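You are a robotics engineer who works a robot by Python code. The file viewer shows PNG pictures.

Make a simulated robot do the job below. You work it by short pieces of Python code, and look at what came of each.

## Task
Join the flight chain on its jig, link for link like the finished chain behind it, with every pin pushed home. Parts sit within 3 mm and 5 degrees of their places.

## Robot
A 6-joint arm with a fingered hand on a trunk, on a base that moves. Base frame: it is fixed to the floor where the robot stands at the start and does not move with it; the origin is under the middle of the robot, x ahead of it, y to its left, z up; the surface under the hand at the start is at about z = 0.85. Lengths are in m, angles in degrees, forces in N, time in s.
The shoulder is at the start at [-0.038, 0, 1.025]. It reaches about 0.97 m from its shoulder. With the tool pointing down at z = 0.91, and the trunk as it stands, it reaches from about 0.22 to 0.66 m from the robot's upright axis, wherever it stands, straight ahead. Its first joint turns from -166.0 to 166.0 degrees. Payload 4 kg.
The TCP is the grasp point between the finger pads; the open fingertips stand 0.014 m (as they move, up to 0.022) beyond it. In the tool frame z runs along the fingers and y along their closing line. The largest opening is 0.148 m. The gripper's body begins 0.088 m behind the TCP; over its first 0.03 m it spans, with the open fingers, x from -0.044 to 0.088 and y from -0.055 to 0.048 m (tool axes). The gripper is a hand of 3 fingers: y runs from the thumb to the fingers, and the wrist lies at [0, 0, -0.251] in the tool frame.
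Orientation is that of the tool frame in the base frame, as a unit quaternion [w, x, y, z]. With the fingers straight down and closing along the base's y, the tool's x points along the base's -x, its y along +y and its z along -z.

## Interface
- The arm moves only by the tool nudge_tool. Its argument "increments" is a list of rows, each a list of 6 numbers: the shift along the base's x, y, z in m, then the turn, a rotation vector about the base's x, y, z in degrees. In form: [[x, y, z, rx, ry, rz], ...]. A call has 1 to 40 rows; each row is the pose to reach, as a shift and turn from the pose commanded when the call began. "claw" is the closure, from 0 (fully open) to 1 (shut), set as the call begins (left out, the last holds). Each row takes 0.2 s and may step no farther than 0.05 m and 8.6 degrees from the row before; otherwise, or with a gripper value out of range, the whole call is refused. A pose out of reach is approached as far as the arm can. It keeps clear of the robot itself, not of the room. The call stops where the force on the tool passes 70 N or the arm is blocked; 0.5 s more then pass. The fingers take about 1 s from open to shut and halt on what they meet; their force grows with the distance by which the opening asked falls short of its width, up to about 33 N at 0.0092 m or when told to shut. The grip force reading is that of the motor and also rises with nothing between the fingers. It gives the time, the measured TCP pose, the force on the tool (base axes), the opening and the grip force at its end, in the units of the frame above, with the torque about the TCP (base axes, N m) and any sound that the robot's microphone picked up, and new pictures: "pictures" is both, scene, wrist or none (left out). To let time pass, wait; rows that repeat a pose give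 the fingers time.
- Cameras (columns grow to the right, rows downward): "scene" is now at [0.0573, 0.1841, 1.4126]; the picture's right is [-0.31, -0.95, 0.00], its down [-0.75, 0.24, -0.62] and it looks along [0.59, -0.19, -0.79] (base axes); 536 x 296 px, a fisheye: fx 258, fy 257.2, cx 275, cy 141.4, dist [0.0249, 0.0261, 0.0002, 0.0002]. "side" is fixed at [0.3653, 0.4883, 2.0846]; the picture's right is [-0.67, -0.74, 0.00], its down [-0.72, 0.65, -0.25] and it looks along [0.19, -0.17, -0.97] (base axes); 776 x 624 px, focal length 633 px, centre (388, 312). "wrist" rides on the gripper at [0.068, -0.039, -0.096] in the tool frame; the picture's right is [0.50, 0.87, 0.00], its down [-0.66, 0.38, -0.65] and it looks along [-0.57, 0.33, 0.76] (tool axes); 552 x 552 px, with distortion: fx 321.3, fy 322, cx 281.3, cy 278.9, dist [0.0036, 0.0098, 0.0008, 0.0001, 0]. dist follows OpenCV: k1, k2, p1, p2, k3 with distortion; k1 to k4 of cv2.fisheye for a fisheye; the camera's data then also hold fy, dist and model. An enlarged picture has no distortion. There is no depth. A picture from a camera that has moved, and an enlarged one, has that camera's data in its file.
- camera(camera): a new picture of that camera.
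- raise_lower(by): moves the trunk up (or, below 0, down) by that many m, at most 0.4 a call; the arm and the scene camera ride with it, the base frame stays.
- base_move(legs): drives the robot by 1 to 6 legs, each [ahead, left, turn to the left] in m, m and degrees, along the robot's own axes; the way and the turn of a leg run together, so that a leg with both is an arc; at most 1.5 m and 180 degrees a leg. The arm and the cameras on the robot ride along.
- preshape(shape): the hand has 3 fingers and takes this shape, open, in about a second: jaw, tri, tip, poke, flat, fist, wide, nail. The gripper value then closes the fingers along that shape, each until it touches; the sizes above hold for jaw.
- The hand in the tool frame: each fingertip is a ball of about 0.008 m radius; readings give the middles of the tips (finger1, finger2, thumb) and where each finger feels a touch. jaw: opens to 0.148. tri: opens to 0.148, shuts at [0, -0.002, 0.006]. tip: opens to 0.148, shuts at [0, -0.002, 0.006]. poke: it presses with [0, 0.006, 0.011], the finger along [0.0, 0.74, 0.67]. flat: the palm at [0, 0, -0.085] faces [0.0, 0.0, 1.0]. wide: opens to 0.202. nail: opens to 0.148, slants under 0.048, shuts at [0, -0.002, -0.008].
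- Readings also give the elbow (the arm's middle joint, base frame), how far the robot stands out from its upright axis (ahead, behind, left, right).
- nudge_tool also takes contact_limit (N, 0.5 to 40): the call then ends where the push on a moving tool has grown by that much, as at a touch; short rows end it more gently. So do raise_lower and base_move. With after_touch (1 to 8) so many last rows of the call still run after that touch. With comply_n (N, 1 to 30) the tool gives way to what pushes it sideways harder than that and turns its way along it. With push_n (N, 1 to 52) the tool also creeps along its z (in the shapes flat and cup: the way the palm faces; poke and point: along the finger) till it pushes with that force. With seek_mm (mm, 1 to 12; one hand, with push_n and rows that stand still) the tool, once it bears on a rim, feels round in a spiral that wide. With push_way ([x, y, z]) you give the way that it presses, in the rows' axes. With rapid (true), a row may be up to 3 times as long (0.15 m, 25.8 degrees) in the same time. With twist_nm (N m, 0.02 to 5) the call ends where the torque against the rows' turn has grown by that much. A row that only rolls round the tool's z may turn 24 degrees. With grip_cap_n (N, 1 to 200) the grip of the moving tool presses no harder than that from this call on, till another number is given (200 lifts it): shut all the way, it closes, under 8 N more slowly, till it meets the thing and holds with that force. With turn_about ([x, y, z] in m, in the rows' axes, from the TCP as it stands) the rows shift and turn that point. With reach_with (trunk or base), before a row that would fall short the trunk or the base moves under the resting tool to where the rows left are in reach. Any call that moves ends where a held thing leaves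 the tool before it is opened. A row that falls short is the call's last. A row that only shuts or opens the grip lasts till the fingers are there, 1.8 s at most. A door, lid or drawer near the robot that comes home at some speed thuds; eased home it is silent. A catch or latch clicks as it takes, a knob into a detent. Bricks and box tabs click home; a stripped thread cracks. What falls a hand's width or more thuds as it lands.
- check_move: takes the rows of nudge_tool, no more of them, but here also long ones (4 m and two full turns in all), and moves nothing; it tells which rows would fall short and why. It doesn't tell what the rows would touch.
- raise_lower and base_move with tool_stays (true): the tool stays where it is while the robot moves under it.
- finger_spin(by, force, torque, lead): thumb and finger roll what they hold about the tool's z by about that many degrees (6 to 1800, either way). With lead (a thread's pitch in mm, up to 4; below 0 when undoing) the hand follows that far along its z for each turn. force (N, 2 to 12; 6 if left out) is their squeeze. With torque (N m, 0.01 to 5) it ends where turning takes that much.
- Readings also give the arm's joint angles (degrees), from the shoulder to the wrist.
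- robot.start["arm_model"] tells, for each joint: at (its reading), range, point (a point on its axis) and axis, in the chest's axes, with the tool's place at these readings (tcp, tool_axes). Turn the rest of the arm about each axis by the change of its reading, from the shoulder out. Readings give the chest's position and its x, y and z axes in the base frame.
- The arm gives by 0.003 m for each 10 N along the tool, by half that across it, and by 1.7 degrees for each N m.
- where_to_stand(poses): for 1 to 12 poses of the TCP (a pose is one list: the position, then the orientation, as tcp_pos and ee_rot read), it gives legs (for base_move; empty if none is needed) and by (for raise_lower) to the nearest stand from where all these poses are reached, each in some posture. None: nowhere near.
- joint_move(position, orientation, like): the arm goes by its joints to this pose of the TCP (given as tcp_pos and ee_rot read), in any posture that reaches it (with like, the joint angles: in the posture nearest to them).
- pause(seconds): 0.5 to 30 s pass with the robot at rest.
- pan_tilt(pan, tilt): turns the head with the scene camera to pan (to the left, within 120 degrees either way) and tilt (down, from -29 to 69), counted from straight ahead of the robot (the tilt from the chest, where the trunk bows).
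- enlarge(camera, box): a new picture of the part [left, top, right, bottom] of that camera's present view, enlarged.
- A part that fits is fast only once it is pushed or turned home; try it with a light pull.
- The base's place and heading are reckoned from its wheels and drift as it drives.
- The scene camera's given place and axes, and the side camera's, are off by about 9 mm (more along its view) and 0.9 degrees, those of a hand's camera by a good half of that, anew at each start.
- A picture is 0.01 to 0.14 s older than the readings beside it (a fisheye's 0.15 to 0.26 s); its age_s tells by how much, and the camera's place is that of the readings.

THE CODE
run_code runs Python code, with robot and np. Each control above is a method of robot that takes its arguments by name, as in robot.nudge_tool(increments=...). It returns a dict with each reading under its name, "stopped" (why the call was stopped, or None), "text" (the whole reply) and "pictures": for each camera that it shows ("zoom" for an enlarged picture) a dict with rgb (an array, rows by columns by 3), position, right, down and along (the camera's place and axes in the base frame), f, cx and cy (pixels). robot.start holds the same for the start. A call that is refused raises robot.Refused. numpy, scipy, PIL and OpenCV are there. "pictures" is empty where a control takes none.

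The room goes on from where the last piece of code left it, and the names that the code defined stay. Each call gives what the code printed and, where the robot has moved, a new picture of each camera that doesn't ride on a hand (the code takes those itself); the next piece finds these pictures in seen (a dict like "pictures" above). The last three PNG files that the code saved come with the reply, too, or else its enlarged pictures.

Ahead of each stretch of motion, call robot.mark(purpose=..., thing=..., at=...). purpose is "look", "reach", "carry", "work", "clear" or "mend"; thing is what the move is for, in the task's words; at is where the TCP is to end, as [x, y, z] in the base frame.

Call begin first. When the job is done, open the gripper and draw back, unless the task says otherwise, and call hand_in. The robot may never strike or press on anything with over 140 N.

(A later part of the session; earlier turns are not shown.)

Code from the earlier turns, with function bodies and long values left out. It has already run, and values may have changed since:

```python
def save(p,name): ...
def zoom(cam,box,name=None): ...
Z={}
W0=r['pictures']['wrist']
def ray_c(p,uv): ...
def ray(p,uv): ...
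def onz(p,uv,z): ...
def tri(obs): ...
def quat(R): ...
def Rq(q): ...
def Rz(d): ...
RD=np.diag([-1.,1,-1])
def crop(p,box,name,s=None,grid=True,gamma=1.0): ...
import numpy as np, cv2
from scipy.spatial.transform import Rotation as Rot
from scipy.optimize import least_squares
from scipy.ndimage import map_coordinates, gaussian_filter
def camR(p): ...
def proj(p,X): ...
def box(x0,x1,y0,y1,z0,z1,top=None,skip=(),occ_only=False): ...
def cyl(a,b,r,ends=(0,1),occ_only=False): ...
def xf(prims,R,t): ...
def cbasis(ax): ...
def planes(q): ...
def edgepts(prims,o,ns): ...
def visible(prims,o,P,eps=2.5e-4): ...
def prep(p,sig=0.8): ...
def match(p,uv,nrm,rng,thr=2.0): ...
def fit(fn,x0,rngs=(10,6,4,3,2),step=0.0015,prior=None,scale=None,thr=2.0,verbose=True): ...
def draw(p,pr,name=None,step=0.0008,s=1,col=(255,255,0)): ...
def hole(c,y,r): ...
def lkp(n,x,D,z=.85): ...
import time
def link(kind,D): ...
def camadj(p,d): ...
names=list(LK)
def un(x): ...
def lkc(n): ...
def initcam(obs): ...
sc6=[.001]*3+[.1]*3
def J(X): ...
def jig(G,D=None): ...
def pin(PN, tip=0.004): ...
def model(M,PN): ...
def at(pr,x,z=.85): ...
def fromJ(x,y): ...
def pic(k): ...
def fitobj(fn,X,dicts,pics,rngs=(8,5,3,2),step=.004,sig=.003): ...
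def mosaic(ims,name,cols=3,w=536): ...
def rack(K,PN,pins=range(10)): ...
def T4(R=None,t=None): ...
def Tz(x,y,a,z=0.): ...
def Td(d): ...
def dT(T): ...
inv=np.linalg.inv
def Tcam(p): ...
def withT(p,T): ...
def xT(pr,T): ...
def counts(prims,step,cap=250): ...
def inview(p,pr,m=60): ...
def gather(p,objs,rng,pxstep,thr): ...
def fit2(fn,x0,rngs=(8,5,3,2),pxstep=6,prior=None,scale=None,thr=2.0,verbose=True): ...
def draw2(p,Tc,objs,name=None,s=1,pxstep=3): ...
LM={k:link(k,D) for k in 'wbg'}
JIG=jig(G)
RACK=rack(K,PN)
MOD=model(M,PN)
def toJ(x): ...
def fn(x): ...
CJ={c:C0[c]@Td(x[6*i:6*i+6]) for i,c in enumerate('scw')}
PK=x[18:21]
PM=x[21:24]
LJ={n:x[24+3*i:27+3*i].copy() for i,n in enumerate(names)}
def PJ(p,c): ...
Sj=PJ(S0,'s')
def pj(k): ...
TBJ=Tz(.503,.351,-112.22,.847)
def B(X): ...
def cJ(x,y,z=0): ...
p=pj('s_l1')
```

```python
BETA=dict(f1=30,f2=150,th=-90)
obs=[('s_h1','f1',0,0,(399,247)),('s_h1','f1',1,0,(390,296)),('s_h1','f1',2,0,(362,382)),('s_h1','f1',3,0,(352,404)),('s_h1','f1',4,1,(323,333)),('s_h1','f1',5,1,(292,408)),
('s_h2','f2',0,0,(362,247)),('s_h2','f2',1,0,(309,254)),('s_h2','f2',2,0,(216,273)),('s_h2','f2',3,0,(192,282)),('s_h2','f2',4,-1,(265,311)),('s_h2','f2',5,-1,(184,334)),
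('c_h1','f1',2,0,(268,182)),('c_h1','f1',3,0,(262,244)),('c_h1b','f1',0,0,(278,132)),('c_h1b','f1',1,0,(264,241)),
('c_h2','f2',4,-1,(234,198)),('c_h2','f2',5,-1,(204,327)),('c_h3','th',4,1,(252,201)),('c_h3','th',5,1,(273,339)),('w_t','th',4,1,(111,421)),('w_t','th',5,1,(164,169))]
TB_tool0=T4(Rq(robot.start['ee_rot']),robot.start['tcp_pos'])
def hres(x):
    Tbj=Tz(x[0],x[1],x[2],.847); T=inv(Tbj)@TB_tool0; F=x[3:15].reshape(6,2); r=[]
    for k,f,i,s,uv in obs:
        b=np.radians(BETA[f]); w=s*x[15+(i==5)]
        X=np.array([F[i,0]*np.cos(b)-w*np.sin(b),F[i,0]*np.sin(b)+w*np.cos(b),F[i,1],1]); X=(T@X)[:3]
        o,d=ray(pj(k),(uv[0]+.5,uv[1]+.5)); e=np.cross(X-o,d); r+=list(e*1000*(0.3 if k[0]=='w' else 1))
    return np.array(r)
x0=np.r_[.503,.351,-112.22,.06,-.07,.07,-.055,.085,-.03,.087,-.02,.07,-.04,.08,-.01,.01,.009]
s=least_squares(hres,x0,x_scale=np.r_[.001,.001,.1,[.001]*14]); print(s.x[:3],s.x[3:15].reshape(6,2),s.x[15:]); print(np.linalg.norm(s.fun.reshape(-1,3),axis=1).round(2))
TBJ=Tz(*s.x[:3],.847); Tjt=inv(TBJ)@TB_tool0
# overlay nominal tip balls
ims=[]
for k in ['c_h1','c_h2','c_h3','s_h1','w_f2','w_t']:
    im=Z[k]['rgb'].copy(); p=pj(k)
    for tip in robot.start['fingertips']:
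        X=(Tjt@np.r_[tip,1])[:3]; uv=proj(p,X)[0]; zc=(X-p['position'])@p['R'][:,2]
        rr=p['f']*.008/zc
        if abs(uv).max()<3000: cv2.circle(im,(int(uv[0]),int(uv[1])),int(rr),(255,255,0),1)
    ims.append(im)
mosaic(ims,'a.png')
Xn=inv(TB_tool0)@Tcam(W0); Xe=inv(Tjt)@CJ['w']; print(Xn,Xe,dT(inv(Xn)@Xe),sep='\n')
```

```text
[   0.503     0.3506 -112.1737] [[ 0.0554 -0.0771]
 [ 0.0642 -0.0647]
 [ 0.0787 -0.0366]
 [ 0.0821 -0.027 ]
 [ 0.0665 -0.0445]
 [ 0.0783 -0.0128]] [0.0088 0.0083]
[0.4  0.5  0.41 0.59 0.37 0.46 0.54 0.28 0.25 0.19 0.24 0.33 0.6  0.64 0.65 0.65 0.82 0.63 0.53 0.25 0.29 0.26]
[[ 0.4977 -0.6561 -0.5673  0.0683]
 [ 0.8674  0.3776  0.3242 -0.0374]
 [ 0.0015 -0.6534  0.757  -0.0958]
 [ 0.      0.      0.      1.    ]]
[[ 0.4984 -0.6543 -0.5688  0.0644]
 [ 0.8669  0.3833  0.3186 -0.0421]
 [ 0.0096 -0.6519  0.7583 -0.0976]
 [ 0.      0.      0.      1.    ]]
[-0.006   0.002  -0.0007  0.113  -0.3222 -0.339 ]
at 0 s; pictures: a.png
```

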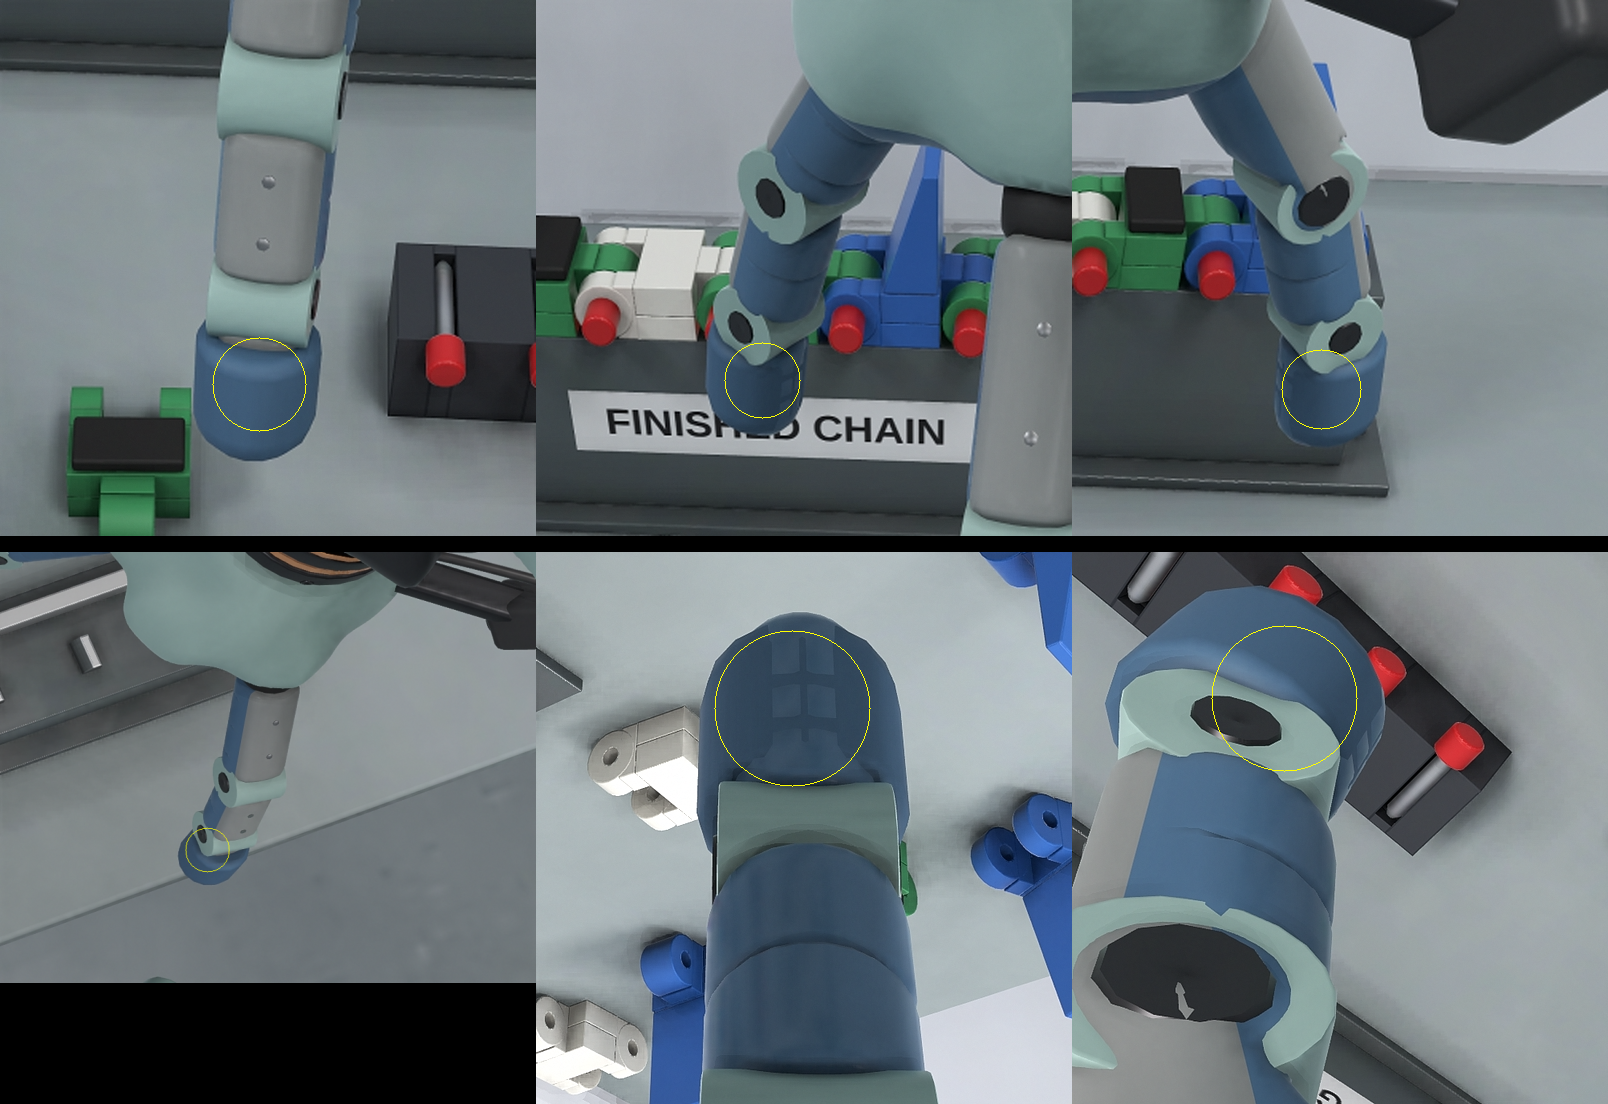

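```python
sil={('c_h1','f1'):[(200,425),(218,450),(252,461),(290,449),(311,420)],('c_h2','f2'):[(178,412),(198,429),(222,434),(250,420)],('c_h3','th'):[(212,428),(235,443),(260,446),(290,433)],
('s_h1','f1'):[(258,440),(263,462),(280,478),(303,482),(325,476)],('s_h2','f2'):[(112,300),(107,325),(115,347),(135,359),(155,361)],('w_f2','f2'):[(168,135),(183,103),(215,81),(305,77),(340,98),(358,130)],('w_t','th'):[(90,70),(130,42),(190,34),(245,52),(285,90)]}
def sres(x):
    r=[]
    for (k,f),L in sil.items():
        b=np.radians(BETA[f]); X=(Tjt@np.array([x[0]*np.cos(b),x[0]*np.sin(b),x[1],1]))[:3]
        for uv in L:
            o,d=ray(pj(k),(uv[0]+.5,uv[1]+.5)); r.append(1000*(np.linalg.norm(np.cross(X-o,d))-x[2]))
    return np.array(r)
s=least_squares(sres,[.082,.006,.01],x_scale=.001); print(s.x,s.fun.round(1))
AM=robot.start['arm_model']; JI=[0,1,3,4,5,6]
def fk(q6):
    T=np.eye(4)
    for a,i in zip(q6,JI):
        ax=np.array(AM['axis'][i]);ax=ax/np.linalg.norm(ax);p=np.array(AM['point'][i]); R=Rot.from_rotvec(ax*np.radians(a-AM['at'][i])).as_matrix(); T=T@T4(R,p-R@p)
    return T@T4(Rot.from_matrix(np.array(AM['tool_axes']).T).as_matrix(),AM['tcp'])
def Tchest(r): return T4(Rot.from_matrix(np.array(r['chest axes']).T).as_matrix(),r['chest position'])
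q0=np.array(AM['at'])[JI]; print(Tchest(robot.start)@fk(q0))
def ik(Tc,q=q0):
    s=least_squares(lambda q:dT(inv(Tc)@fk(q))*np.array([1000]*3+[3]*3),q,x_scale=10); return s.x,np.linalg.norm(s.fun)
TC0=Tchest(robot.start)
def Rlink(alpha,fing='f2',roll=0,pitch=0):
    psi=alpha+dict(th=90,f1=-150,f2=-30)[fing]
    return Rz(alpha)@Rot.from_euler('xy',[roll,pitch],degrees=True).as_matrix()@Rz(psi-alpha)@RD
def test(stand,T):
    q,e=ik(inv(Tz(*stand,-.847)@TC0)@T,np.r_[q0[:5],-30]); return q.round(0),round(e,1)
for stand in [(-.56,.10,0),(-.55,.08,10)]:
    print(stand)
    for nm,X,roll in [('w1',(-.281,.565,.033),10),('b1',(-.271,.468,.033),0),('s0',(.035,0,.074),0),('s1',(.085,0,.074),0),('s1up',(.085,0,.16),0),('s2',(.135,0,.074),0)]:
        print(nm,test(stand,T4(Rlink(0,'f2',roll),X)))
```

```text
[0.0844 0.0074 0.01  ] [ 0.2  0.3 -0.  -0.2 -0.3  0.8  0.5  0.3 -0.3  0.7  0.2  0.1  0.1 -0.2 -0.   0.1 -0.1  0.1  0.1 -0.3  0.1 -0.1  0.3 -0.9 -1.  -1.6 -0.5  0.7  1.2 -0.  -0.6
 -0.4  0.1  0.4]
[[-1.      0.0001 -0.      0.3415]
 [ 0.0001  1.     -0.0001  0.0583]
 [-0.     -0.0001 -1.      1.1707]
 [ 0.      0.      0.      1.    ]]
(-0.56, 0.1, 0)
w1 (array([-55.,  27.,  96.,  -5.,  42.,  -3.]), np.float64(0.0))
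b1 (array([-51.,  21., 104., -11.,  48.,  -2.]), np.float64(0.0))
s0 (array([ 10.,  37.,  62.,   2.,  71., -70.]), np.float64(0.0))
s1 (array([  9.,  49.,  38.,   2.,  82., -69.]), np.float64(0.0))
s1up (array([  9.,  55.,  12.,   2., 102., -69.]), np.float64(2.3))
s2 (array([  8.,  62.,  12.,   2.,  91., -68.]), np.float64(16.9))
(-0.55, 0.08, 10)
w1 (array([-48.,  28.,  93.,  -4.,  44.,  -1.]), np.float64(0.0))
b1 (array([-43.,  22., 101., -10.,  49.,  -1.]), np.float64(0.0))
s0 (array([ 18.,  34.,  67.,   4.,  68., -69.]), np.float64(0.0))
s1 (array([ 17.,  45.,  47.,   3.,  78., -68.]), np.float64(0.0))
s1up (array([ 18.,  46.,  30.,   3.,  93., -67.]), np.float64(0.0))
s2 (array([ 17.,  62.,  12.,   3.,  93., -66.]), np.float64(9.3))
at 0 s; pictures: none, as the robot has not moved
```

```python
import io,contextlib
def chk(Tb,Tnow):
    d=np.r_[Tb[:3,3]-Tnow[:3,3],np.degrees(Rot.from_matrix(Tb[:3,:3]@Tnow[:3,:3].T).as_rotvec())]
    return robot.check_move(increments=[list(d)])['text'].split('\n')[0]
for r_ in (.4,.6):
  for az in (20,30,40,50,60,70,-60,-80):
    T=T4(Rz(az-20)@RD,[r_*np.cos(np.radians(az)),r_*np.sin(np.radians(az)),.9])
    print(r_,az,chk(T,TB_tool0)[:230])
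for x in (.66,.68,.70,.72):
    print(x,chk(T4(RD,[x,0,.97]),TB_tool0)[:300])
```

```text
0.4 20 every row is in reach
0.4 30 every row is in reach
0.4 40 every row is in reach
0.4 50 every row is in reach
0.4 60 every row is in reach
0.4 70 every row is in reach
0.4 -60 every row is in reach
0.4 -80 would fall short: row 1 (row 1: the arm would meet the robot's body; short by 0.344 m and 58.0 degrees; another posture of the arm reaches the last pose; with reach_with the robot looks for a place from which the rows are in reach
0.6 20 every row is in reach
0.6 30 every row is in reach
0.6 40 every row is in reach
0.6 50 every row is in reach
0.6 60 every row is in reach
0.6 70 every row is in reach
0.6 -60 every row is in reach
0.6 -80 would fall short: row 1 (row 1: the arm would meet the robot's body; short by 0.477 m and 64.0 degrees; another posture of the arm reaches the last pose; with reach_with the robot looks for a place from which the rows are in reach
0.66 every row is in reach
0.68 would fall short: row 1 (row 1: the arm is stretched; short by 0.029 m and 0.0 degrees; the last pose is in reach with the trunk moved by 0.1 m; with reach_with the robot looks for a place from which the rows are in reach)
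0.7 would fall short: row 1 (row 1: the arm is stretched; short by 0.057 m and 0.0 degrees; no clear posture reaches the last pose from here; it does with the base 0.1 m ahead and 0.0 to the left; it does with the tool turned by [0.0, -30.0, 0.0] degrees about the base axes; with reach_with the robot lo
0.72 would fall short: row 1 (row 1: the arm is stretched; short by 0.083 m and 0.0 degrees; no clear posture reaches the last pose from here; it does with the base 0.2 m ahead and 0.0 to the left; it does with the tool turned by [0.0, -30.0, 0.0] degrees about the base axes; with reach_with the robot lo
at 0 s; pictures: scene, side
```

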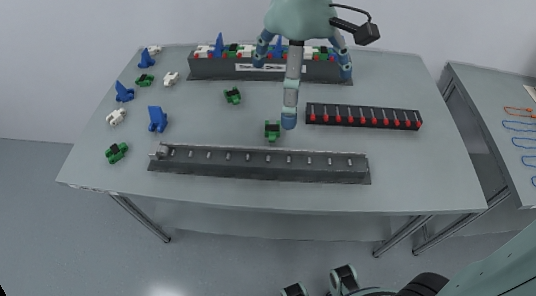

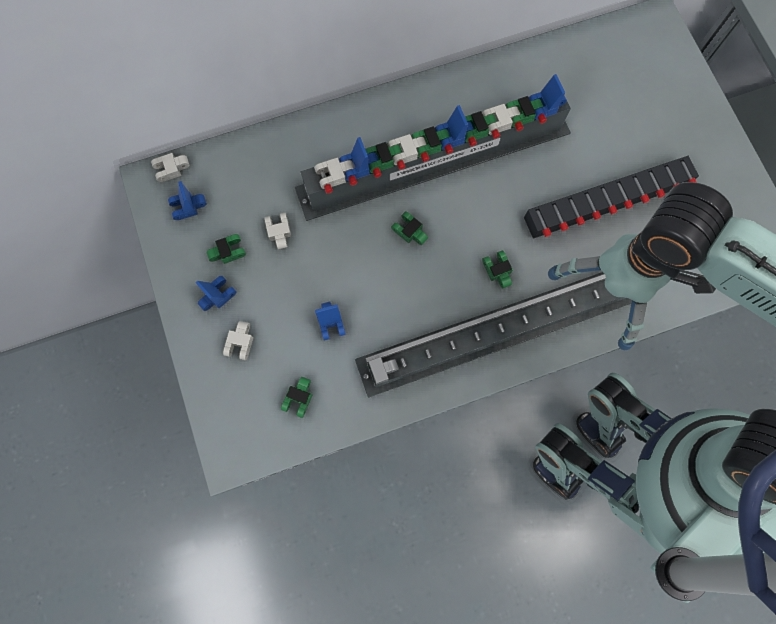

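```python
def jpts(q6):
    T=np.eye(4);P=[]
    for a,i in zip(q6,JI):
        ax=np.array(AM['axis'][i]);ax=ax/np.linalg.norm(ax);p=np.array(AM['point'][i]); P.append((T@np.r_[p,1])[:3]); R=Rot.from_rotvec(ax*np.radians(a-AM['at'][i])).as_matrix(); T=T@T4(R,p-R@p)
    return np.array(P)
head=(inv(TC0)@np.array([.0573,.1841,1.4126,1]))[:3]; print('head in chest',head,(inv(TC0)@np.array([-.0919,.1842,.869,1]))[:3])
def clear(q):
    P=jpts(q)[1:]; S=np.vstack([np.linspace(P[i],P[i+1],15) for i in range(len(P)-1)])
    Mz=np.linspace([-.04,.184,-.16],[-.04,.184,head[2]],30)
    return np.linalg.norm(S-head,axis=1).min().round(3),np.linalg.norm(S[:,None]-Mz[None],axis=2).min().round(3)
for stand in [(-.56,0,0),(-.56,.12,0),(-.54,.2,0),(-.56,.17,15),(-.58,.1,20)]:
    print(stand)
    for nm,X,roll in [('w1',(-.281,.565,.033),10),('w1up',(-.281,.54,.14),10),('b1',(-.271,.468,.033),0),('b1up',(-.271,.468,.16),0),('s1up',(.085,0,.12),0)]:
        q,e=test(stand,T4(Rlink(0,'f2',roll),X)); print('  ',nm,q,e,clear(q))
for r_,az in [(.4,70),(.6,70)]:
    q,e=ik(inv(TC0)@T4(Rz(az-20)@RD,[r_*np.cos(np.radians(az)),r_*np.sin(np.radians(az)),.9])); print(r_,az,q,clear(q))
zoom('side',[640,480,776,624],'a.png');
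```

```text
head in chest [0.0502 0.1842 0.3987] [ 0.0056  0.1843 -0.1632]
(-0.56, 0, 0)
   w1 [-61.  39.  75.  -6.  52.   3.] 0.0 (np.float64(0.177), np.float64(0.151))
   w1up [-61.  30.  73.  -5.  63.   2.] 0.0 (np.float64(0.128), np.float64(0.151))
   b1 [-57.  33.  86. -11.  56.   3.] 0.0 (np.float64(0.152), np.float64(0.159))
   b1up [-59.  26.  75. -10.  73.   2.] 0.0 (np.float64(0.115), np.float64(0.155))
   s1up [ -0.  46.  35.  -0.  87. -60.] 0.0 (np.float64(0.353), np.float64(0.197))
(-0.56, 0.12, 0)
   w1 [-54.  25. 100.  -4.  41.  -4.] 0.0 (np.float64(0.123), np.float64(0.165))
   w1up [-54.  14.  97.  -3.  54.  -5.] 0.0 (np.float64(0.103), np.float64(0.165))
   b1 [-49.  19. 107. -11.  47.  -4.] 0.0 (np.float64(0.12), np.float64(0.174))
   b1up [-52.  10.  98.  -9.  65.  -5.] 0.0 (np.float64(0.104), np.float64(0.169))
   s1up [ 11.  52.  25.   2.  92. -70.] 0.0 (np.float64(0.392), np.float64(0.197))
(-0.54, 0.2, 0)
   w1 [-50.  15. 116.  -3.  35.  -9.] 0.0 (np.float64(0.115), np.float64(0.172))
   w1up [-50.   3. 112.  -2.  51. -10.] 0.0 (np.float64(0.109), np.float64(0.172))
   b1 [-44.  10. 121. -11.  41.  -8.] 0.0 (np.float64(0.128), np.float64(0.181))
   b1up [-46.  -0. 111.  -9.  62. -10.] 0.0 (np.float64(0.117), np.float64(0.178))
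   s1up [ 18.  51.  27.   3.  92. -78.] 0.0 (np.float64(0.398), np.float64(0.197))
(-0.56, 0.17, 15)
   w1 [-36.  18. 107.   0.  38. -10.] 0.0 (np.float64(0.15), np.float64(0.19))
   w1up [-35.   7. 104.   0.  53. -11.] 0.0 (np.float64(0.143), np.float64(0.191))
   b1 [-30.  14. 113.  -8.  44. -10.] 0.0 (np.float64(0.157), np.float64(0.194))
   b1up [-32.   4. 104.  -6.  63. -11.] 0.0 (np.float64(0.148), np.float64(0.193))
   s1up [ 30.  59.  12.   5.  99. -74.] 1.0 (np.float64(0.428), np.float64(0.197))
(-0.58, 0.1, 20)
   w1 [-34.  27.  91.  -0.  45.  -7.] 0.0 (np.float64(0.184), np.float64(0.192))
   w1up [-34.  17.  89.   0.  57.  -7.] 0.0 (np.float64(0.153), np.float64(0.192))
   b1 [-29.  22.  99.  -7.  50.  -7.] 0.0 (np.float64(0.179), np.float64(0.195))
   b1up [-31.  13.  90.  -6.  68.  -7.] 0.0 (np.float64(0.154), np.float64(0.194))
   s1up [ 29.  59.  12.   5.  98. -68.] 4.3 (np.float64(0.427), np.float64(0.197))
0.4 70 [-68.5893  12.762  118.7223 -14.1933  45.4129 -61.7049] (np.float64(0.078), np.float64(0.133))
0.6 70 [-69.1666  39.7764  72.2375 -11.1962  64.5277 -66.3202] (np.float64(0.169), np.float64(0.131))
at 0 s; pictures: a.png
```

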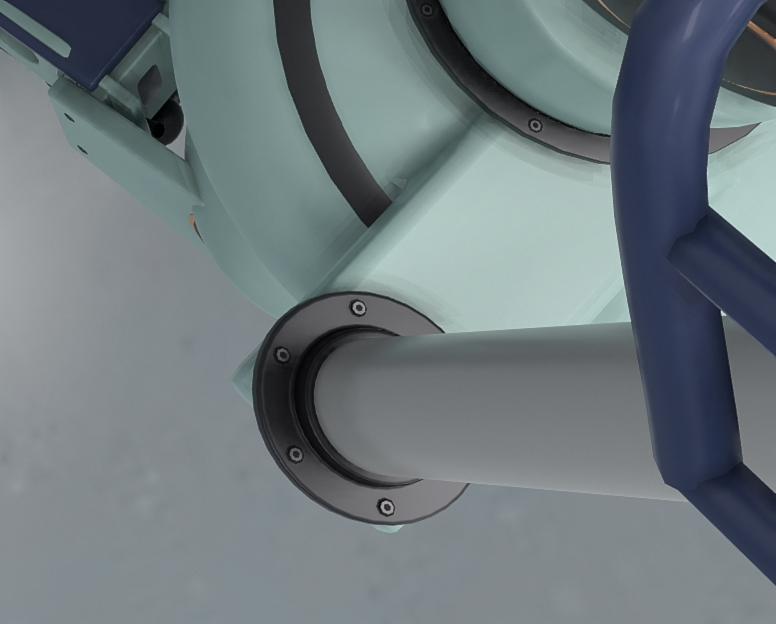

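```python
from scipy.spatial.transform import Slerp
ZT=.849
TBJ=Tz(.5030,.3506,-112.174,ZT)
XE=inv(inv(TBJ)@TB_tool0)@CJ['w']
XN=inv(TB_tool0)@Tcam(W0)
DSC=inv(Tcam(robot.start['pictures']['scene']))@TBJ@CJ['c']   # scene camera mount correction
ST=dict(r=robot.start); LOG=[]
def Ttool(r=None):
    r=r or ST['r']; return T4(Rq(r['ee_rot']),r['tcp_pos'])
def TJ(r=None): return inv(TBJ)@Ttool(r)
def show(r):
    ST['r']=r; LOG.append({k:v for k,v in r.items() if k!='pictures'})
    T=TJ(r)
    print('t',r['t'],'stopped:',r['stopped'],'| J pos',(T[:3,3]*1000).round(1),'zaxis',T[:3,2].round(3),'F_J',(TBJ[:3,:3].T@np.array(r['ft_force'])).round(1),'w',r['grip_width'],'gf',r['grasp_force'])
    ft=np.array(r['fingertips']); print('   tips r',(np.hypot(ft[:,0],ft[:,1])*1000).round(1),'z',(ft[:,2]*1000).round(1),'q',r['joint angles'],{k:v for k,v in r.items() if k not in robot.start and k not in('pictures','text')})
    return r
OBJ=dict(jig=[JIG,np.eye(4)],rack=[RACK,Tz(*PK)],model=[MOD,Tz(*PM)])
for n in names: OBJ[n]=[LM[n[0]],Tz(*LJ[n])]
def path(T0,wps,v=.04,w=8.0,blend=.03,acc=.012,vend=None):
    """dense rounded path through waypoints -> rows (poses), eased at both ends"""
    W=[T0]+list(wps); P=np.array([T[:3,3] for T in W]); R=Rot.from_matrix([T[:3,:3] for T in W])
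    seg=np.array([max(np.linalg.norm(P[i+1]-P[i]),np.degrees((R[i+1]*R[i].inv()).magnitude())*v/w,1e-5) for i in range(len(W)-1)])
    s=np.r_[0,np.cumsum(seg)]; sl=Slerp(s,R); L=s[-1]
    def at_(u):
        b=min(blend,u,L-u); us=np.clip(u+np.linspace(-b,b,9),0,L)
        p=np.array([np.interp(us,s,P[:,k]).mean() for k in range(3)]); return T4(sl(us).mean().as_matrix(),p)
    us=[];u=0;vv=0
    while u<L-1e-7:
        vv=min(v,vv+acc,max(np.sqrt(2*acc*(L-u)+acc**2/4)-acc/2,acc*.3)); u=u+vv; us.append(u)
    us=np.array(us)*L/us[-1]
    return [at_(min(u,L)) for u in us]
def rows_of(Ts,T0): return [[float(a) for a in np.r_[T[:3,3]-T0[:3,3],np.degrees(Rot.from_matrix(T[:3,:3]@T0[:3,:3].T).as_rotvec())]] for T in Ts]
def go(wpsJ,claw=None,v=.04,w=8.0,blend=.03,acc=.012,dry=False,hold=0,quiet=False,**kw):
    T0=Ttool(); Ts=path(T0,[TBJ@T for T in wpsJ],v,w,blend,acc); Ts+=[Ts[-1]]*hold; rows=rows_of(Ts,T0)
    c=robot.check_move(increments=rows[:40])['text'].split('\n')[0]
    if dry: print(len(rows),c); return [inv(TBJ)@T for T in Ts]
    assert len(rows)<=40,len(rows)
    assert c.startswith('every row'),c
    if claw is not None: kw['claw']=float(claw)
    return show(robot.nudge_tool(increments=rows,**kw))
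def mark(purpose,thing,XJ_): robot.mark(purpose=purpose,thing=thing,at=[round(float(a),4) for a in (TBJ@np.r_[np.asarray(XJ_)[:3],1])[:3]])
def baseJ(r=None):
    x,y,h=(r or ST['r'])['robot x, y, heading']; T=inv(TBJ)@Tz(x,y,h); return np.array([T[0,3],T[1,3],np.degrees(np.arctan2(T[1,0],T[0,0]))])
def leg(a,b):
    T=inv(Tz(*a))@Tz(*b); th=np.radians((b[2]-a[2]+180)%360-180)
    V=np.eye(2) if abs(th)<1e-6 else np.array([[np.sin(th),-(1-np.cos(th))],[1-np.cos(th),np.sin(th)]])/th
    d=np.linalg.solve(V,T[:2,3]); return [float(d[0]),float(d[1]),float(np.degrees(th))]
def sweep(a,l,n=30):
    out=[]
    for f in np.linspace(0,1,n):
        th=np.radians(l[2])*f+1e-9; V=np.array([[np.sin(th),-(1-np.cos(th))],[1-np.cos(th),np.sin(th)]])/th
        d=V@(np.array(l[:2])*f); out.append(Tz(*a)@Tz(d[0],d[1],np.degrees(th)))
    return out
def clearances(a,l):
    def dtab(p): return np.hypot(max(-.399-p[0],0,p[0]-.9),max(-.109-p[1],0,p[1]-.61))
    b=[];k=[]
    for T in sweep(a,l):
        b.append(dtab((T@[-.12,0,0,1])[:2])-.18)
        k.append(min(np.linalg.norm((T@[.16,y,0,1])[:2]-[-.35,-.02])-.03 for y in(-.145,-.1,-.065,.065,.1,.145)))
    return round(min(b),3),round(min(k),3)
a=baseJ(); A1=(-.33,-.34,80); A2=(-.56,0.0,5)
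print(a,leg(a,A1),clearances(a,leg(a,A1)),leg(A1,A2),clearances(A1,leg(A1,A2)))
print([T[:2,3].round(2) for T in sweep(A1,leg(A1,A2),7)],[T[:2,3].round(2) for T in sweep(a,leg(a,A1),7)])
```

```text
[  0.5147  -0.3348 112.174 ] [0.08551442180658005, 0.8516610857468988, -32.17400000000001] (np.float64(0.157), np.float64(0.122)) [0.06464429430714573, 0.43656786308025947, -75.0] (np.float64(0.079), np.float64(0.024))
[array([-0.33, -0.34]), array([-0.4 , -0.31]), array([-0.46, -0.27]), array([-0.5 , -0.21]), array([-0.54, -0.14]), array([-0.56, -0.07]), array([-0.56, -0.  ])] [array([ 0.51, -0.33]), array([ 0.38, -0.37]), array([ 0.24, -0.39]), array([ 0.09, -0.4 ]), array([-0.05, -0.39]), array([-0.19, -0.37]), array([-0.33, -0.34])]
at 0 s; pictures: none, as the robot has not moved
```

```python
A1=(-.40,-.35,78)
l=leg(baseJ(),A1); print(l,clearances(baseJ(),l))
mark('reach','white link in the far left corner',[-.281,.565,.033])
r=show(robot.base_move(legs=[l])); print(r['text']); print(baseJ())
W=robot.camera(camera='wrist')['pictures']['wrist']
draw2(W,TJ()@XE,list(OBJ.values()),'a.png',s=2);
```

```text
[0.06694754776197231, 0.9261384123056811, -34.17400000000001] (np.float64(0.157), np.float64(0.147))
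t 8.5 stopped: None | J pos [-408.    -7.6  322.9] zaxis [ 0.  0. -1.] F_J [-1.  -0.1  0.3] w 0.148 gf 0.1
   tips r [81.9 82.1 81.9] z [5.8 5.6 5.5] q [-11.1, -10.9, 0.0, 92.9, -2.1, 87.4, -79.0] {}
t: 8.5
tcp_pos: [0.6499, 0.7313, 1.1719]
ee_rot: [0.0, 0.281, 0.96, 0.0]
ft_force: [0.3, 1.0, 0.3]
moment: [0.02, -0.03, -0.01]
grip_width: 0.148
grasp_force: 0.1
shape: jaw
fingertips: [[0.071, 0.0408, 0.0058], [-0.071, 0.0413, 0.0056], [0.0002, -0.0819, 0.0055]]
joint angles: [-11.1, -10.9, 0.0, 92.9, -2.1, 87.4, -79.0]
elbow: [0.3304, 0.8626, 1.3982]
trunk travel left (down, up): [-0.175, 0.142]
robot x, y, heading: [0.3357, 0.8683, -32.6]
stands out: [0.423, 0.313, 0.352, 0.26]
chest position: [0.2738, 0.902, 1.0309]
chest axes: [[0.8268, -0.5304, -0.1874], [0.54, 0.8416, 0.0004], [0.1575, -0.1015, 0.9823]]
head pan, tilt: [-18.1, 51.8]
[-0.4163 -0.3503 79.574 ]
at 8 s; pictures: scene, side, a.png
```

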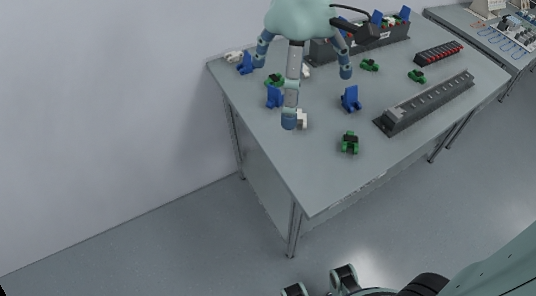

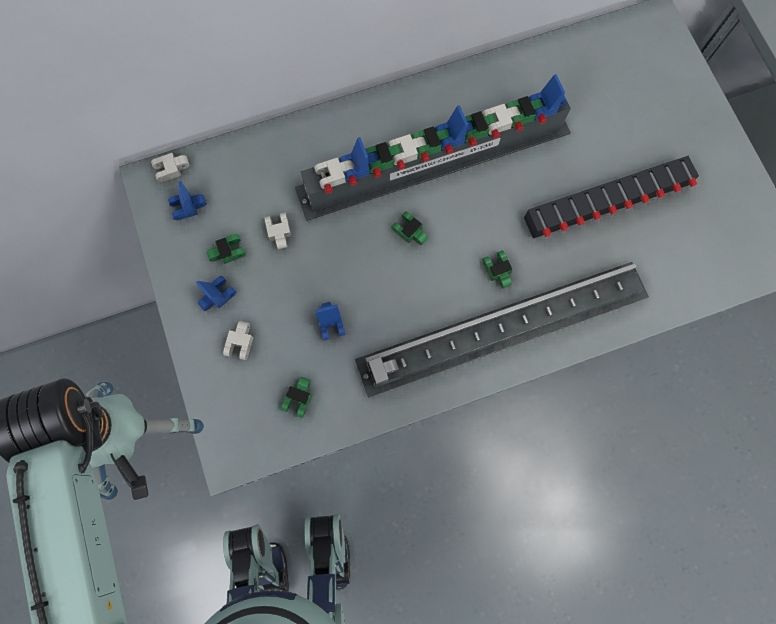

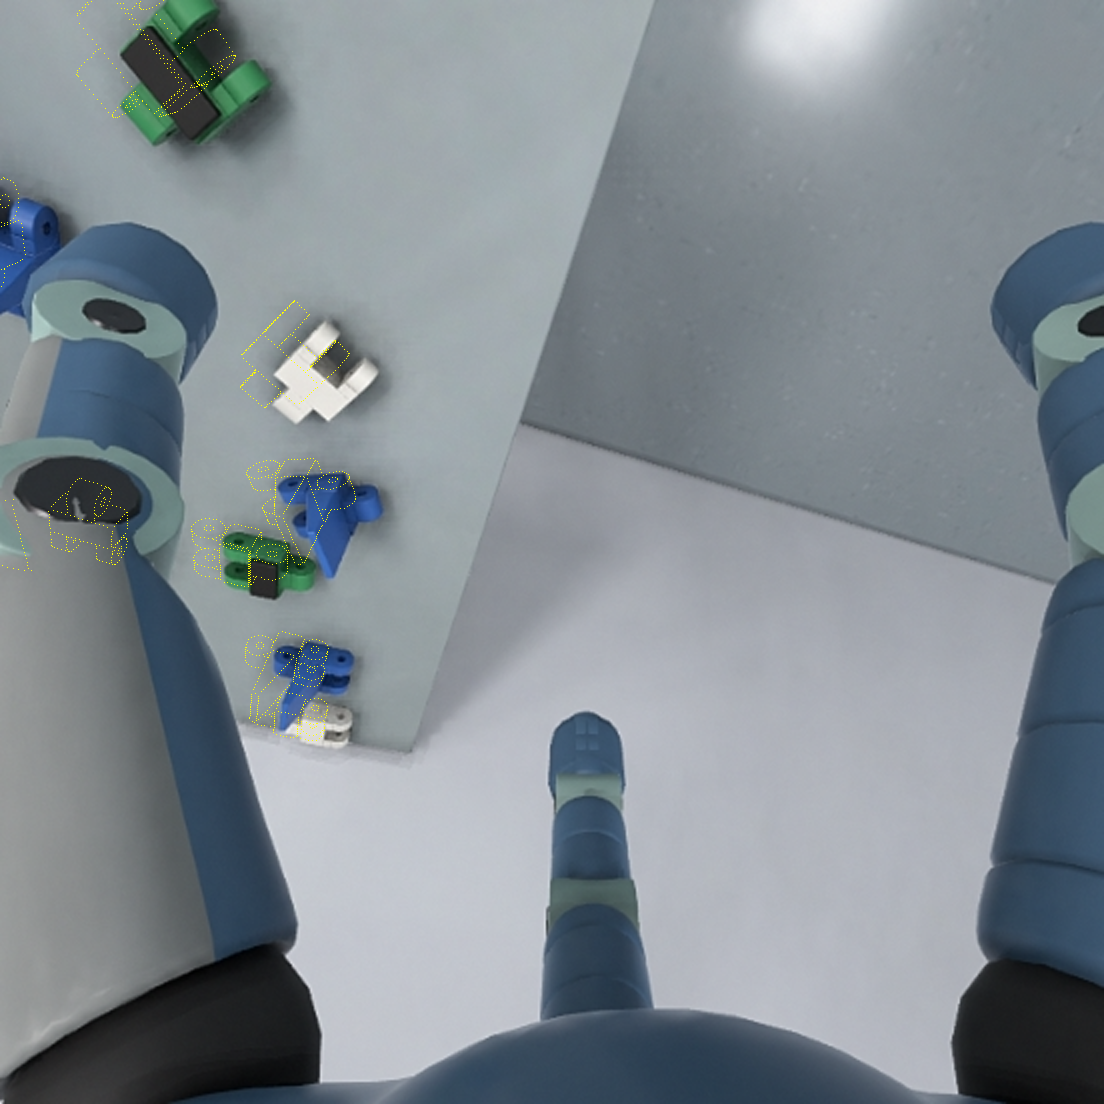

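```python
def finger_pts(r):
    out=[]
    for tip in r['fingertips']:
        tip=np.array(tip); rr=np.hypot(*tip[:2]); u=np.r_[tip[:2]/rr,0]
        f=(rr-.008)/.074
        P=[u*.036+[0,0,-.090],u*(.040+f*.0265)+[0,0,-.036-f*.0085],u*(.024+f*.054)+[0,0,tip[2]-.016-f*.003],tip+u*.002]
        out.append(np.vstack([np.linspace(P[i],P[i+1],14) for i in range(3)]))
    return out
def handmask(p,Tc_tool,r,rad=.0135):
    h,w=p['rgb'].shape[:2]; m=np.zeros((h,w),np.uint8); q=withT(p,Tc_tool)
    a=np.linspace(0,2*np.pi,16,endpoint=False)
    def blob(X,R):
        d=X-Tc_tool[:3,3]; L=np.linalg.norm(d)
        if L<R*1.05: return
        d/=L; e1,e2=cbasis(d); S=X-d*R*R/L+R*np.sqrt(1-(R/L)**2)*(np.outer(np.cos(a),e1)+np.outer(np.sin(a),e2))
        if ((S-Tc_tool[:3,3])@Tc_tool[:3,2]).min()<.004: return
        uv=np.clip(proj(q,S),-5000,5000).astype(np.int32); cv2.fillConvexPoly(m,cv2.convexHull(uv),1)
    for P in finger_pts(r):
        for i,X in enumerate(P): blob(X,rad if i<36 else .0112)
    if np.linalg.norm(Tc_tool[:3,3])>.16:
        for z in np.linspace(-.115,-.3,12): blob(np.array([0,0,z]),.055)
        for f in (.6,.8,1,1.1): blob(XN[:3,3]*[f,f,1.15],.028)
    else: blob(np.array([0,0,-.125]),.052)
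    return m>0
def shot(cam,box=None):
    """picture with its nominal->true camera pose in the base frame, and a hand mask"""
    p=dict(robot.camera(camera=cam)['pictures'][cam] if box is None else robot.enlarge(camera=cam,box=[int(b) for b in box])['pictures']['zoom'])
    p['cam']=cam; p['Tt']=Ttool()
    if cam=='wrist': p['Tb']=p['Tt']@XE; p['mask']=handmask(p,XE,ST['r'])
    elif cam=='scene': p['Tb']=Tcam(p)@DSC; p['mask']=handmask(p,inv(p['Tt'])@p['Tb'],ST['r'])
    else: p['Tb']=TBJ@CJ['s']; p['mask']=handmask(p,inv(p['Tt'])@p['Tb'],ST['r'])
    return p
FULL={}
def boxfor(cam,PtsJ,margin=.15,minw=None):
    p=robot.start['pictures'][cam]
    if cam=='wrist': Tc=TJ()@XE
    elif cam=='side': Tc=CJ['s']
    else: Tc=inv(TBJ)@Tcam(robot.camera(camera='scene')['pictures']['scene'])@DSC
    uv=proj(withT(p,Tc),np.atleast_2d(PtsJ)); h,w=p['rgb'].shape[:2]
    c=(uv.min(0)+uv.max(0))/2; s=max((uv.max(0)-uv.min(0)).max()*(1+margin),minw or dict(wrist=92,side=105,scene=55)[cam]); s=min(s,min(h,w))
    sx=s*(776/624 if cam=='side' else 1); x0=np.clip(c[0]-sx/2,0,w-sx); y0=np.clip(c[1]-s/2,0,h-s)
    return [x0,y0,x0+sx,y0+s]
def objpts(n):
    pr,T=OBJ[n][:2]; V=np.vstack([q['V'] for q in pr]); lo,hi=V.min(0)-.012,V.max(0)+.012
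    return np.array([[x,y,z] for x in(lo[0],hi[0]) for y in(lo[1],hi[1]) for z in(0,hi[2]-.006)])@T[:3,:3].T+T[:3,3]
def coarse(pics,span=.04,aspan=3,objs=None):
    objs=objs or list(OBJ.values()); data=[]
    for p in pics:
        q=withT(p,inv(TBJ)@p['Tb']); pr=sum([xT(o[0],o[1]) for o in objs],[]); pr=[pr[i] for i in inview(q,pr)]
        P,T,I=edgepts(pr,q['position'],counts(pr,.006,cap=25)); k=(P-q['position'])@q['R'][:,2]>.03; P=P[k];T=T[k]; k=visible(pr,q['position'],P); P=P[k];T=T[k]
        t=proj(q,P+T*1e-4)-proj(q,P); t/=np.linalg.norm(t,axis=1)[:,None]+1e-12
        gs=[np.gradient(c) for c in prep(p)]; E=[]
        for k in range(8):
            a=np.pi*k/8; e=np.sqrt(sum((-np.sin(a)*g[1]+np.cos(a)*g[0])**2 for g in gs)); e=np.minimum(e,25)**.5; e=gaussian_filter(e,1.0)-gaussian_filter(e,5); e[p['mask']]=0; E.append(e)
        data.append((p,P,(np.round(np.arctan2(t[:,1],t[:,0])/np.pi*8).astype(int))%8,np.array(E)))
    c=TJ()[:2,3]
    def adj(d): return Tz(c[0]+d[0],c[1]+d[1],d[2])@Tz(-c[0],-c[1],0)
    def sc(d):
        s=0
        for p,P,k,E in data:
            uv=np.round(proj(withT(p,adj(d)@inv(TBJ)@p['Tb']),P)).astype(int); ok=(uv[:,0]>=0)&(uv[:,0]<E.shape[2])&(uv[:,1]>=0)&(uv[:,1]<E.shape[1]); s+=E[k[ok],uv[ok,1],uv[ok,0]].sum()
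        return s
    g=[(x,y,a) for x in np.arange(-span,span+1e-6,.004) for y in np.arange(-span,span+1e-6,.004) for a in np.arange(-aspan,aspan+.01,.5)]
    S=np.array([sc(d) for d in g]); b=np.array(g[S.argmax()]); print('coarse',b,S.max().round(),np.percentile(S,99).round())
    return TBJ@inv(adj(b))
def refine(pics,rngs=(5,3,2),objs=None,free=(0,1,2,5),set_=True,verbose=True):
    global TBJ
    objs=objs or list(OBJ.values()); c=T4(t=np.r_[TJ()[:2,3],0]); free=list(free)
    def A(x):
        d=np.zeros(6); d[free]=x; return c@Td(d)@inv(c)@inv(TBJ)
    x=fit2(lambda x:[(p,A(x)@p['Tb'],objs) for p in pics],np.zeros(len(free)),rngs=rngs,pxstep=5,scale=np.array(sc6)[free],verbose=verbose)
    if verbose: print('refine',x,'sd',fit2.sd)
    T=inv(A(x))
    if set_: TBJ=T
    return T
t=time.time()
pw=shot('wrist'); pc=shot('scene')
TBJ=coarse([pw,pc]); refine([pw,pc],rngs=(3,2,1.5)); print(baseJ(),TBJ[2,3],time.time()-t)
im=draw2(pw,inv(TBJ)@pw['Tb'],list(OBJ.values())); im[pw['mask']]//=2
im2=draw2(pc,inv(TBJ)@pc['Tb'],list(OBJ.values())); im2[pc['mask']]//=2
mosaic([im,im2],'a.png',cols=2,w=552)
pz=shot('scene',[200,90,360,280]); save(pz,'b.png')
```

```text
coarse [ 0.02  -0.004 -0.5  ] 2517.0 1489.0
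fit [(483, 522, 0.36), (885, 1001, 0.52)] score 0.66
refine [-0.0008  0.0015 -0.0017 -0.2515] sd [0.0002 0.0002 0.0003 0.0247]
[-0.4016 -0.3527 78.8225] 0.8506969889452948 9.078080415725708
at 8 s; pictures: a.png, b.png
```

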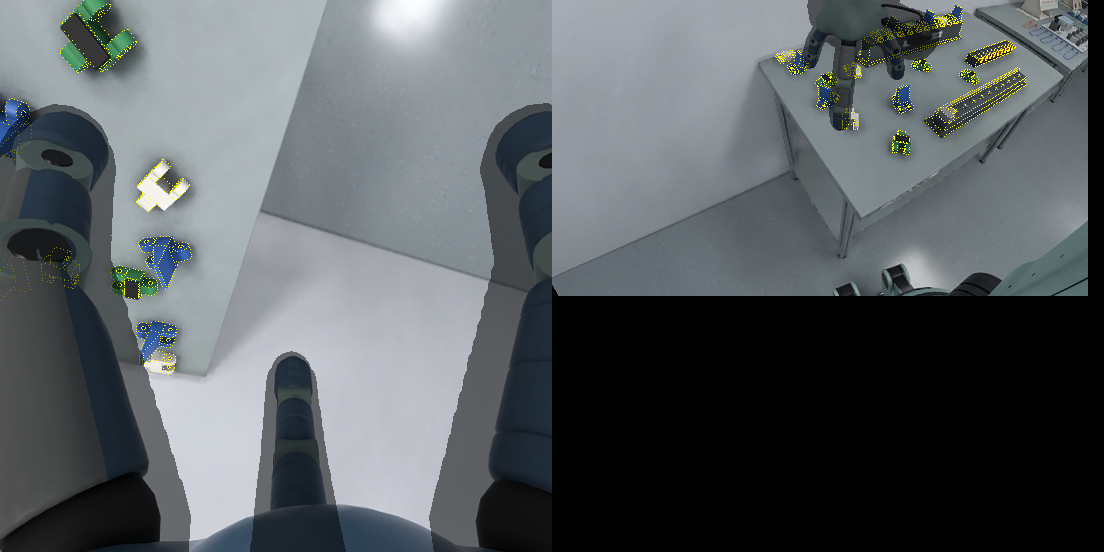

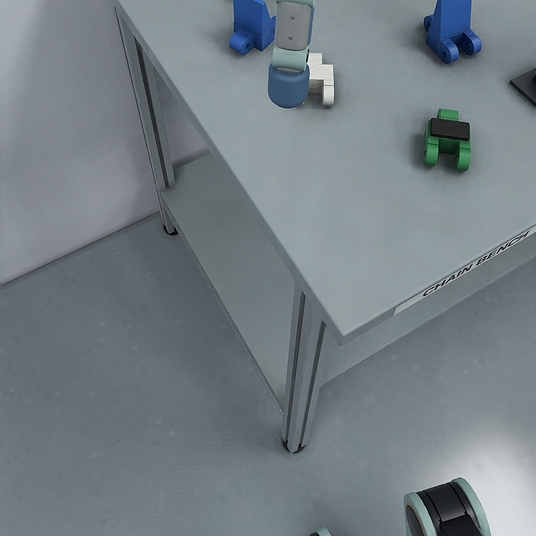

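```python
q=withT(pz,inv(TBJ)@pz['Tb']); print('leg foot',onz(q,(293,445),-.85),onz(q,(169,229),-.85))
A2=(-.56,0.0,4); l=leg(baseJ(),A2); print(l,clearances(baseJ(),l))
mark('reach','white link in the far left corner',[-.281,.565,.033])
r=show(robot.base_move(legs=[l])); print(baseJ())
pw=shot('wrist'); pc=shot('scene')
TBJ=coarse([pw,pc],span=.028); refine([pw,pc],rngs=(3,2,1.5)); print(baseJ(),TBJ[2,3])
draw2(pw,inv(TBJ)@pw['Tb'],list(OBJ.values()),'a.png',s=2);
```

```text
leg foot [-0.356  -0.0178 -0.85  ] [-0.3636  0.5575 -0.85  ]
[0.12308131558991671, 0.3969133330633542, -74.82247545788351] (np.float64(0.101), np.float64(0.027))
t 14.7 stopped: stopped in leg 1: the robot was blocked (the scanner: something stands in the base's way); the commanded pose is now the measured one | J pos [-342.2   52.2  319.9] zaxis [ 0.002 -0.    -1.   ] F_J [ 0.2 -0.  -1.3] w 0.148 gf 0.1
   tips r [81.9 82.1 81.9] z [5.8 5.6 5.5] q [-11.1, -10.9, 0.0, 92.9, -2.1, 87.4, -79.0] {'stops so far': 1, 'stopped in leg 1': "the robot was blocked (the scanner: something stands in the base's way); the commanded pose is now the measured one"}
[-0.5112 -0.2488 50.4225]
coarse [ 0.004 -0.004 -0.5  ] 2390.0 1457.0
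fit [(670, 738, 0.27), (690, 772, 0.51)] score 0.69
refine [-0.0008  0.0003  0.001  -0.2628] sd [0.0001 0.0002 0.0002 0.0271]
[-0.5121 -0.2502 49.6597] 0.8497352718925645
at 15 s; pictures: scene, side, a.png
```

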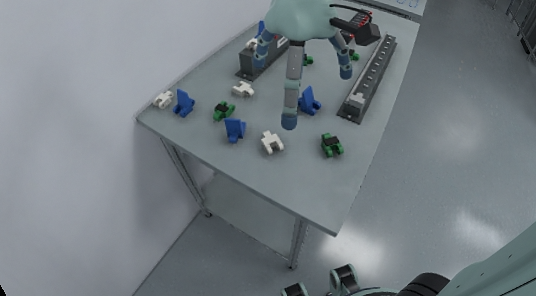

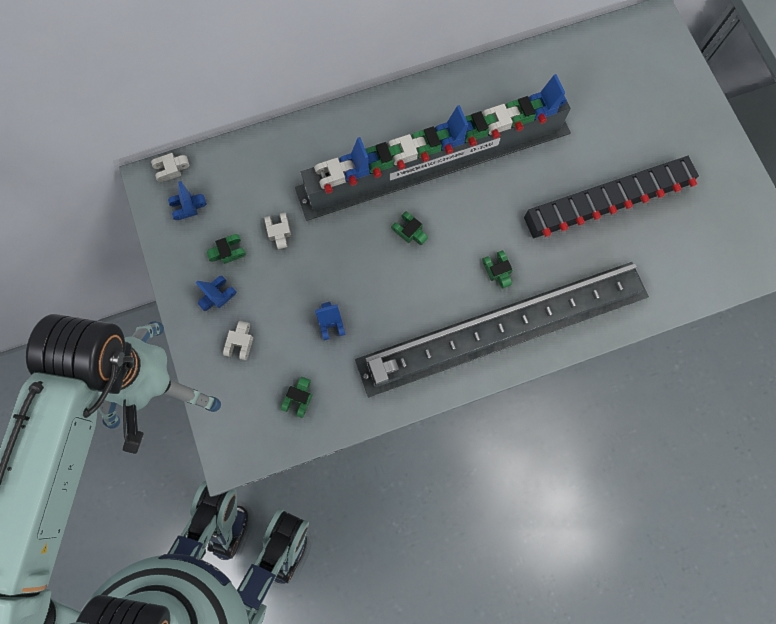

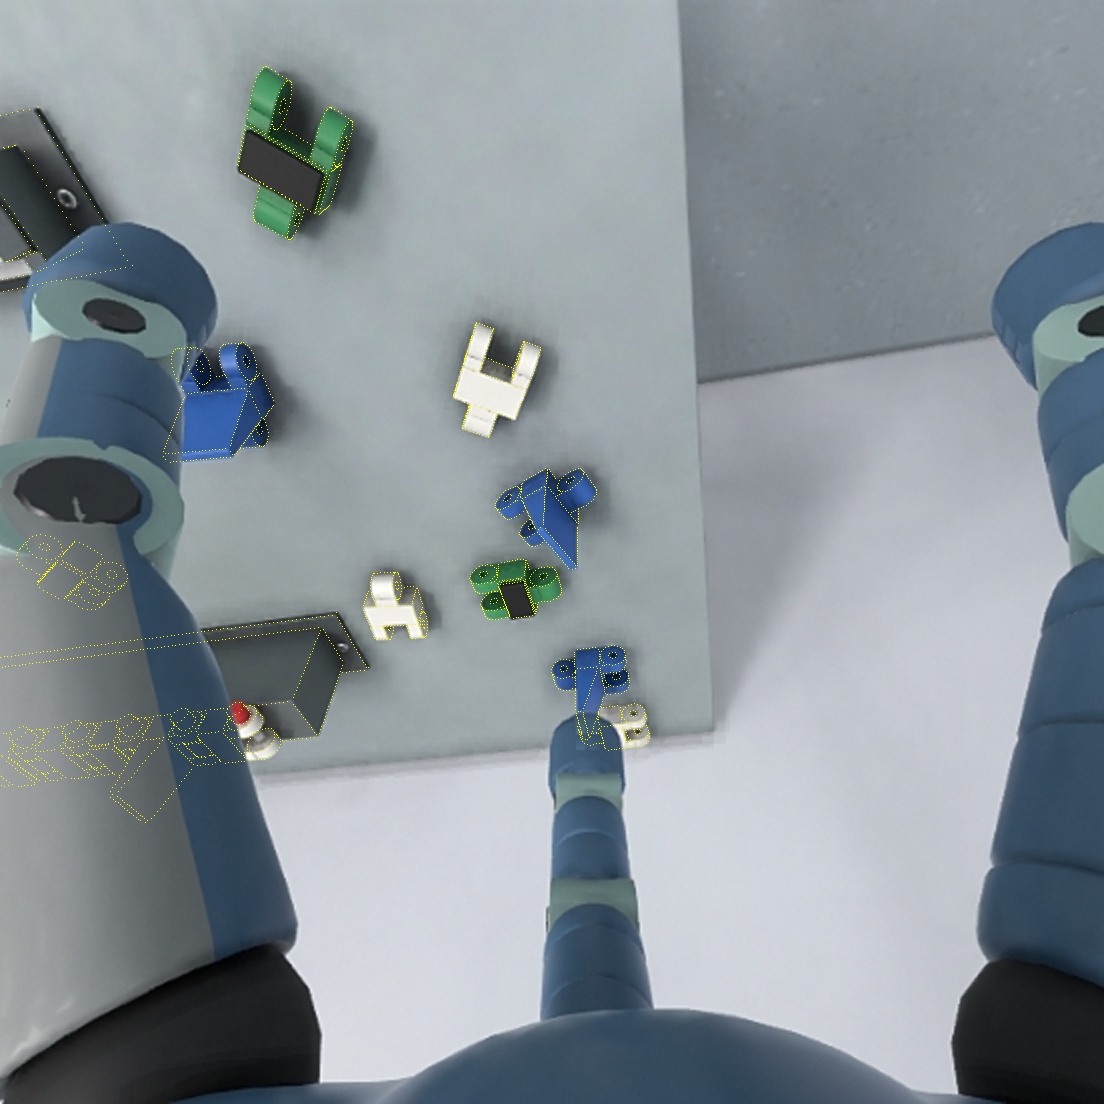

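```python
print(ST['r']['text'])
def P7(TJ_): 
    T=TBJ@TJ_; return [float(a) for a in T[:3,3]]+[float(a) for a in quat(T[:3,:3])]
def wts(L):
    r=robot.where_to_stand(poses=[P7(T) for T in L]); a=baseJ()
    if r.get('legs') is None: return r['text']
    for l in r['legs']:
        T=sweep(a,l,2)[-1]; a=np.array([T[0,3],T[1,3],np.degrees(np.arctan2(T[1,0],T[0,0]))])
    return r['legs'],r['by'],a
Tw1=T4(Rlink(0,'f2',10),(-.281,.565,.033)); Tb1=T4(Rlink(0,'f2'),(-.271,.468,.033)); Ts=[T4(Rlink(0,'f2'),(.035+.05*i,0,.074)) for i in range(10)]
for nm,L in dict(w1=[Tw1],b1=[Tb1],w1s0=[Tw1,Ts[0]],w1s1=[Tw1,Tb1,Ts[1]],w1s2=[Tw1,Ts[2]],w1s3=[Tw1,Ts[3]],w1s5=[Tw1,Ts[5]],b1s1=[Tb1,Ts[1]],b1s5=[Tb1,Ts[5]],s2=[Ts[2]],s4=[Ts[4]],s9=[Ts[9]]).items(): print(nm,wts(L))
zoom('side',[130,450,350,624],'a.png');
```

```text
t: 14.7
tcp_pos: [0.691, 0.6651, 1.1706]
ee_rot: [0.0, 0.507, 0.862, -0.001]
ft_force: [-0.1, -0.2, -1.3]
moment: [-0.01, -0.01, -0.03]
grip_width: 0.148
grasp_force: 0.1
shape: jaw
fingertips: [[0.071, 0.0408, 0.0058], [-0.071, 0.0413, 0.0056], [0.0002, -0.0819, 0.0055]]
joint angles: [-11.1, -10.9, 0.0, 92.9, -2.1, 87.4, -79.0]
elbow: [0.4697, 0.9335, 1.3973]
trunk travel left (down, up): [-0.175, 0.142]
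robot x, y, heading: [0.4725, 0.9324, -61.0]
stands out: [0.423, 0.313, 0.352, 0.26]
chest position: [0.4412, 0.9956, 1.0303]
chest axes: [[0.4756, -0.8594, -0.1875], [0.875, 0.4842, 0.0], [0.0908, -0.164, 0.9823]]
head pan, tilt: [-18.1, 51.8]
stops so far: 1
stopped in leg 1: the robot was blocked (the scanner: something stands in the base's way); the commanded pose is now the measured one
w1 ([[0.225, 0.375, 0.0]], 0.0, array([-0.6523,  0.164 , 49.6597]))
b1 ([[0.15, 0.3, 0.0]], 0.1, array([-0.6436,  0.0583, 49.6597]))
w1s0 ([[0.375, 0.375, 0.0]], 0.1, array([-0.5552,  0.2783, 49.6597]))
w1s1 legs: None
by: None
w1s2 legs: None
by: None
w1s3 legs: None
by: None
w1s5 legs: None
by: None
b1s1 legs: None
by: None
b1s5 legs: None
by: None
s2 ([[0.075, -0.225, 0.0]], 0.1, array([-0.292 , -0.3387, 49.6597]))
s4 ([[0.225, -0.3, 0.0]], 0.0, array([-0.1378, -0.2729, 49.6597]))
s9 ([[0.375, -0.45, 0.0]], 0.0, array([ 0.0737, -0.2557, 49.6597]))
at 15 s; pictures: scene, side, a.png
```

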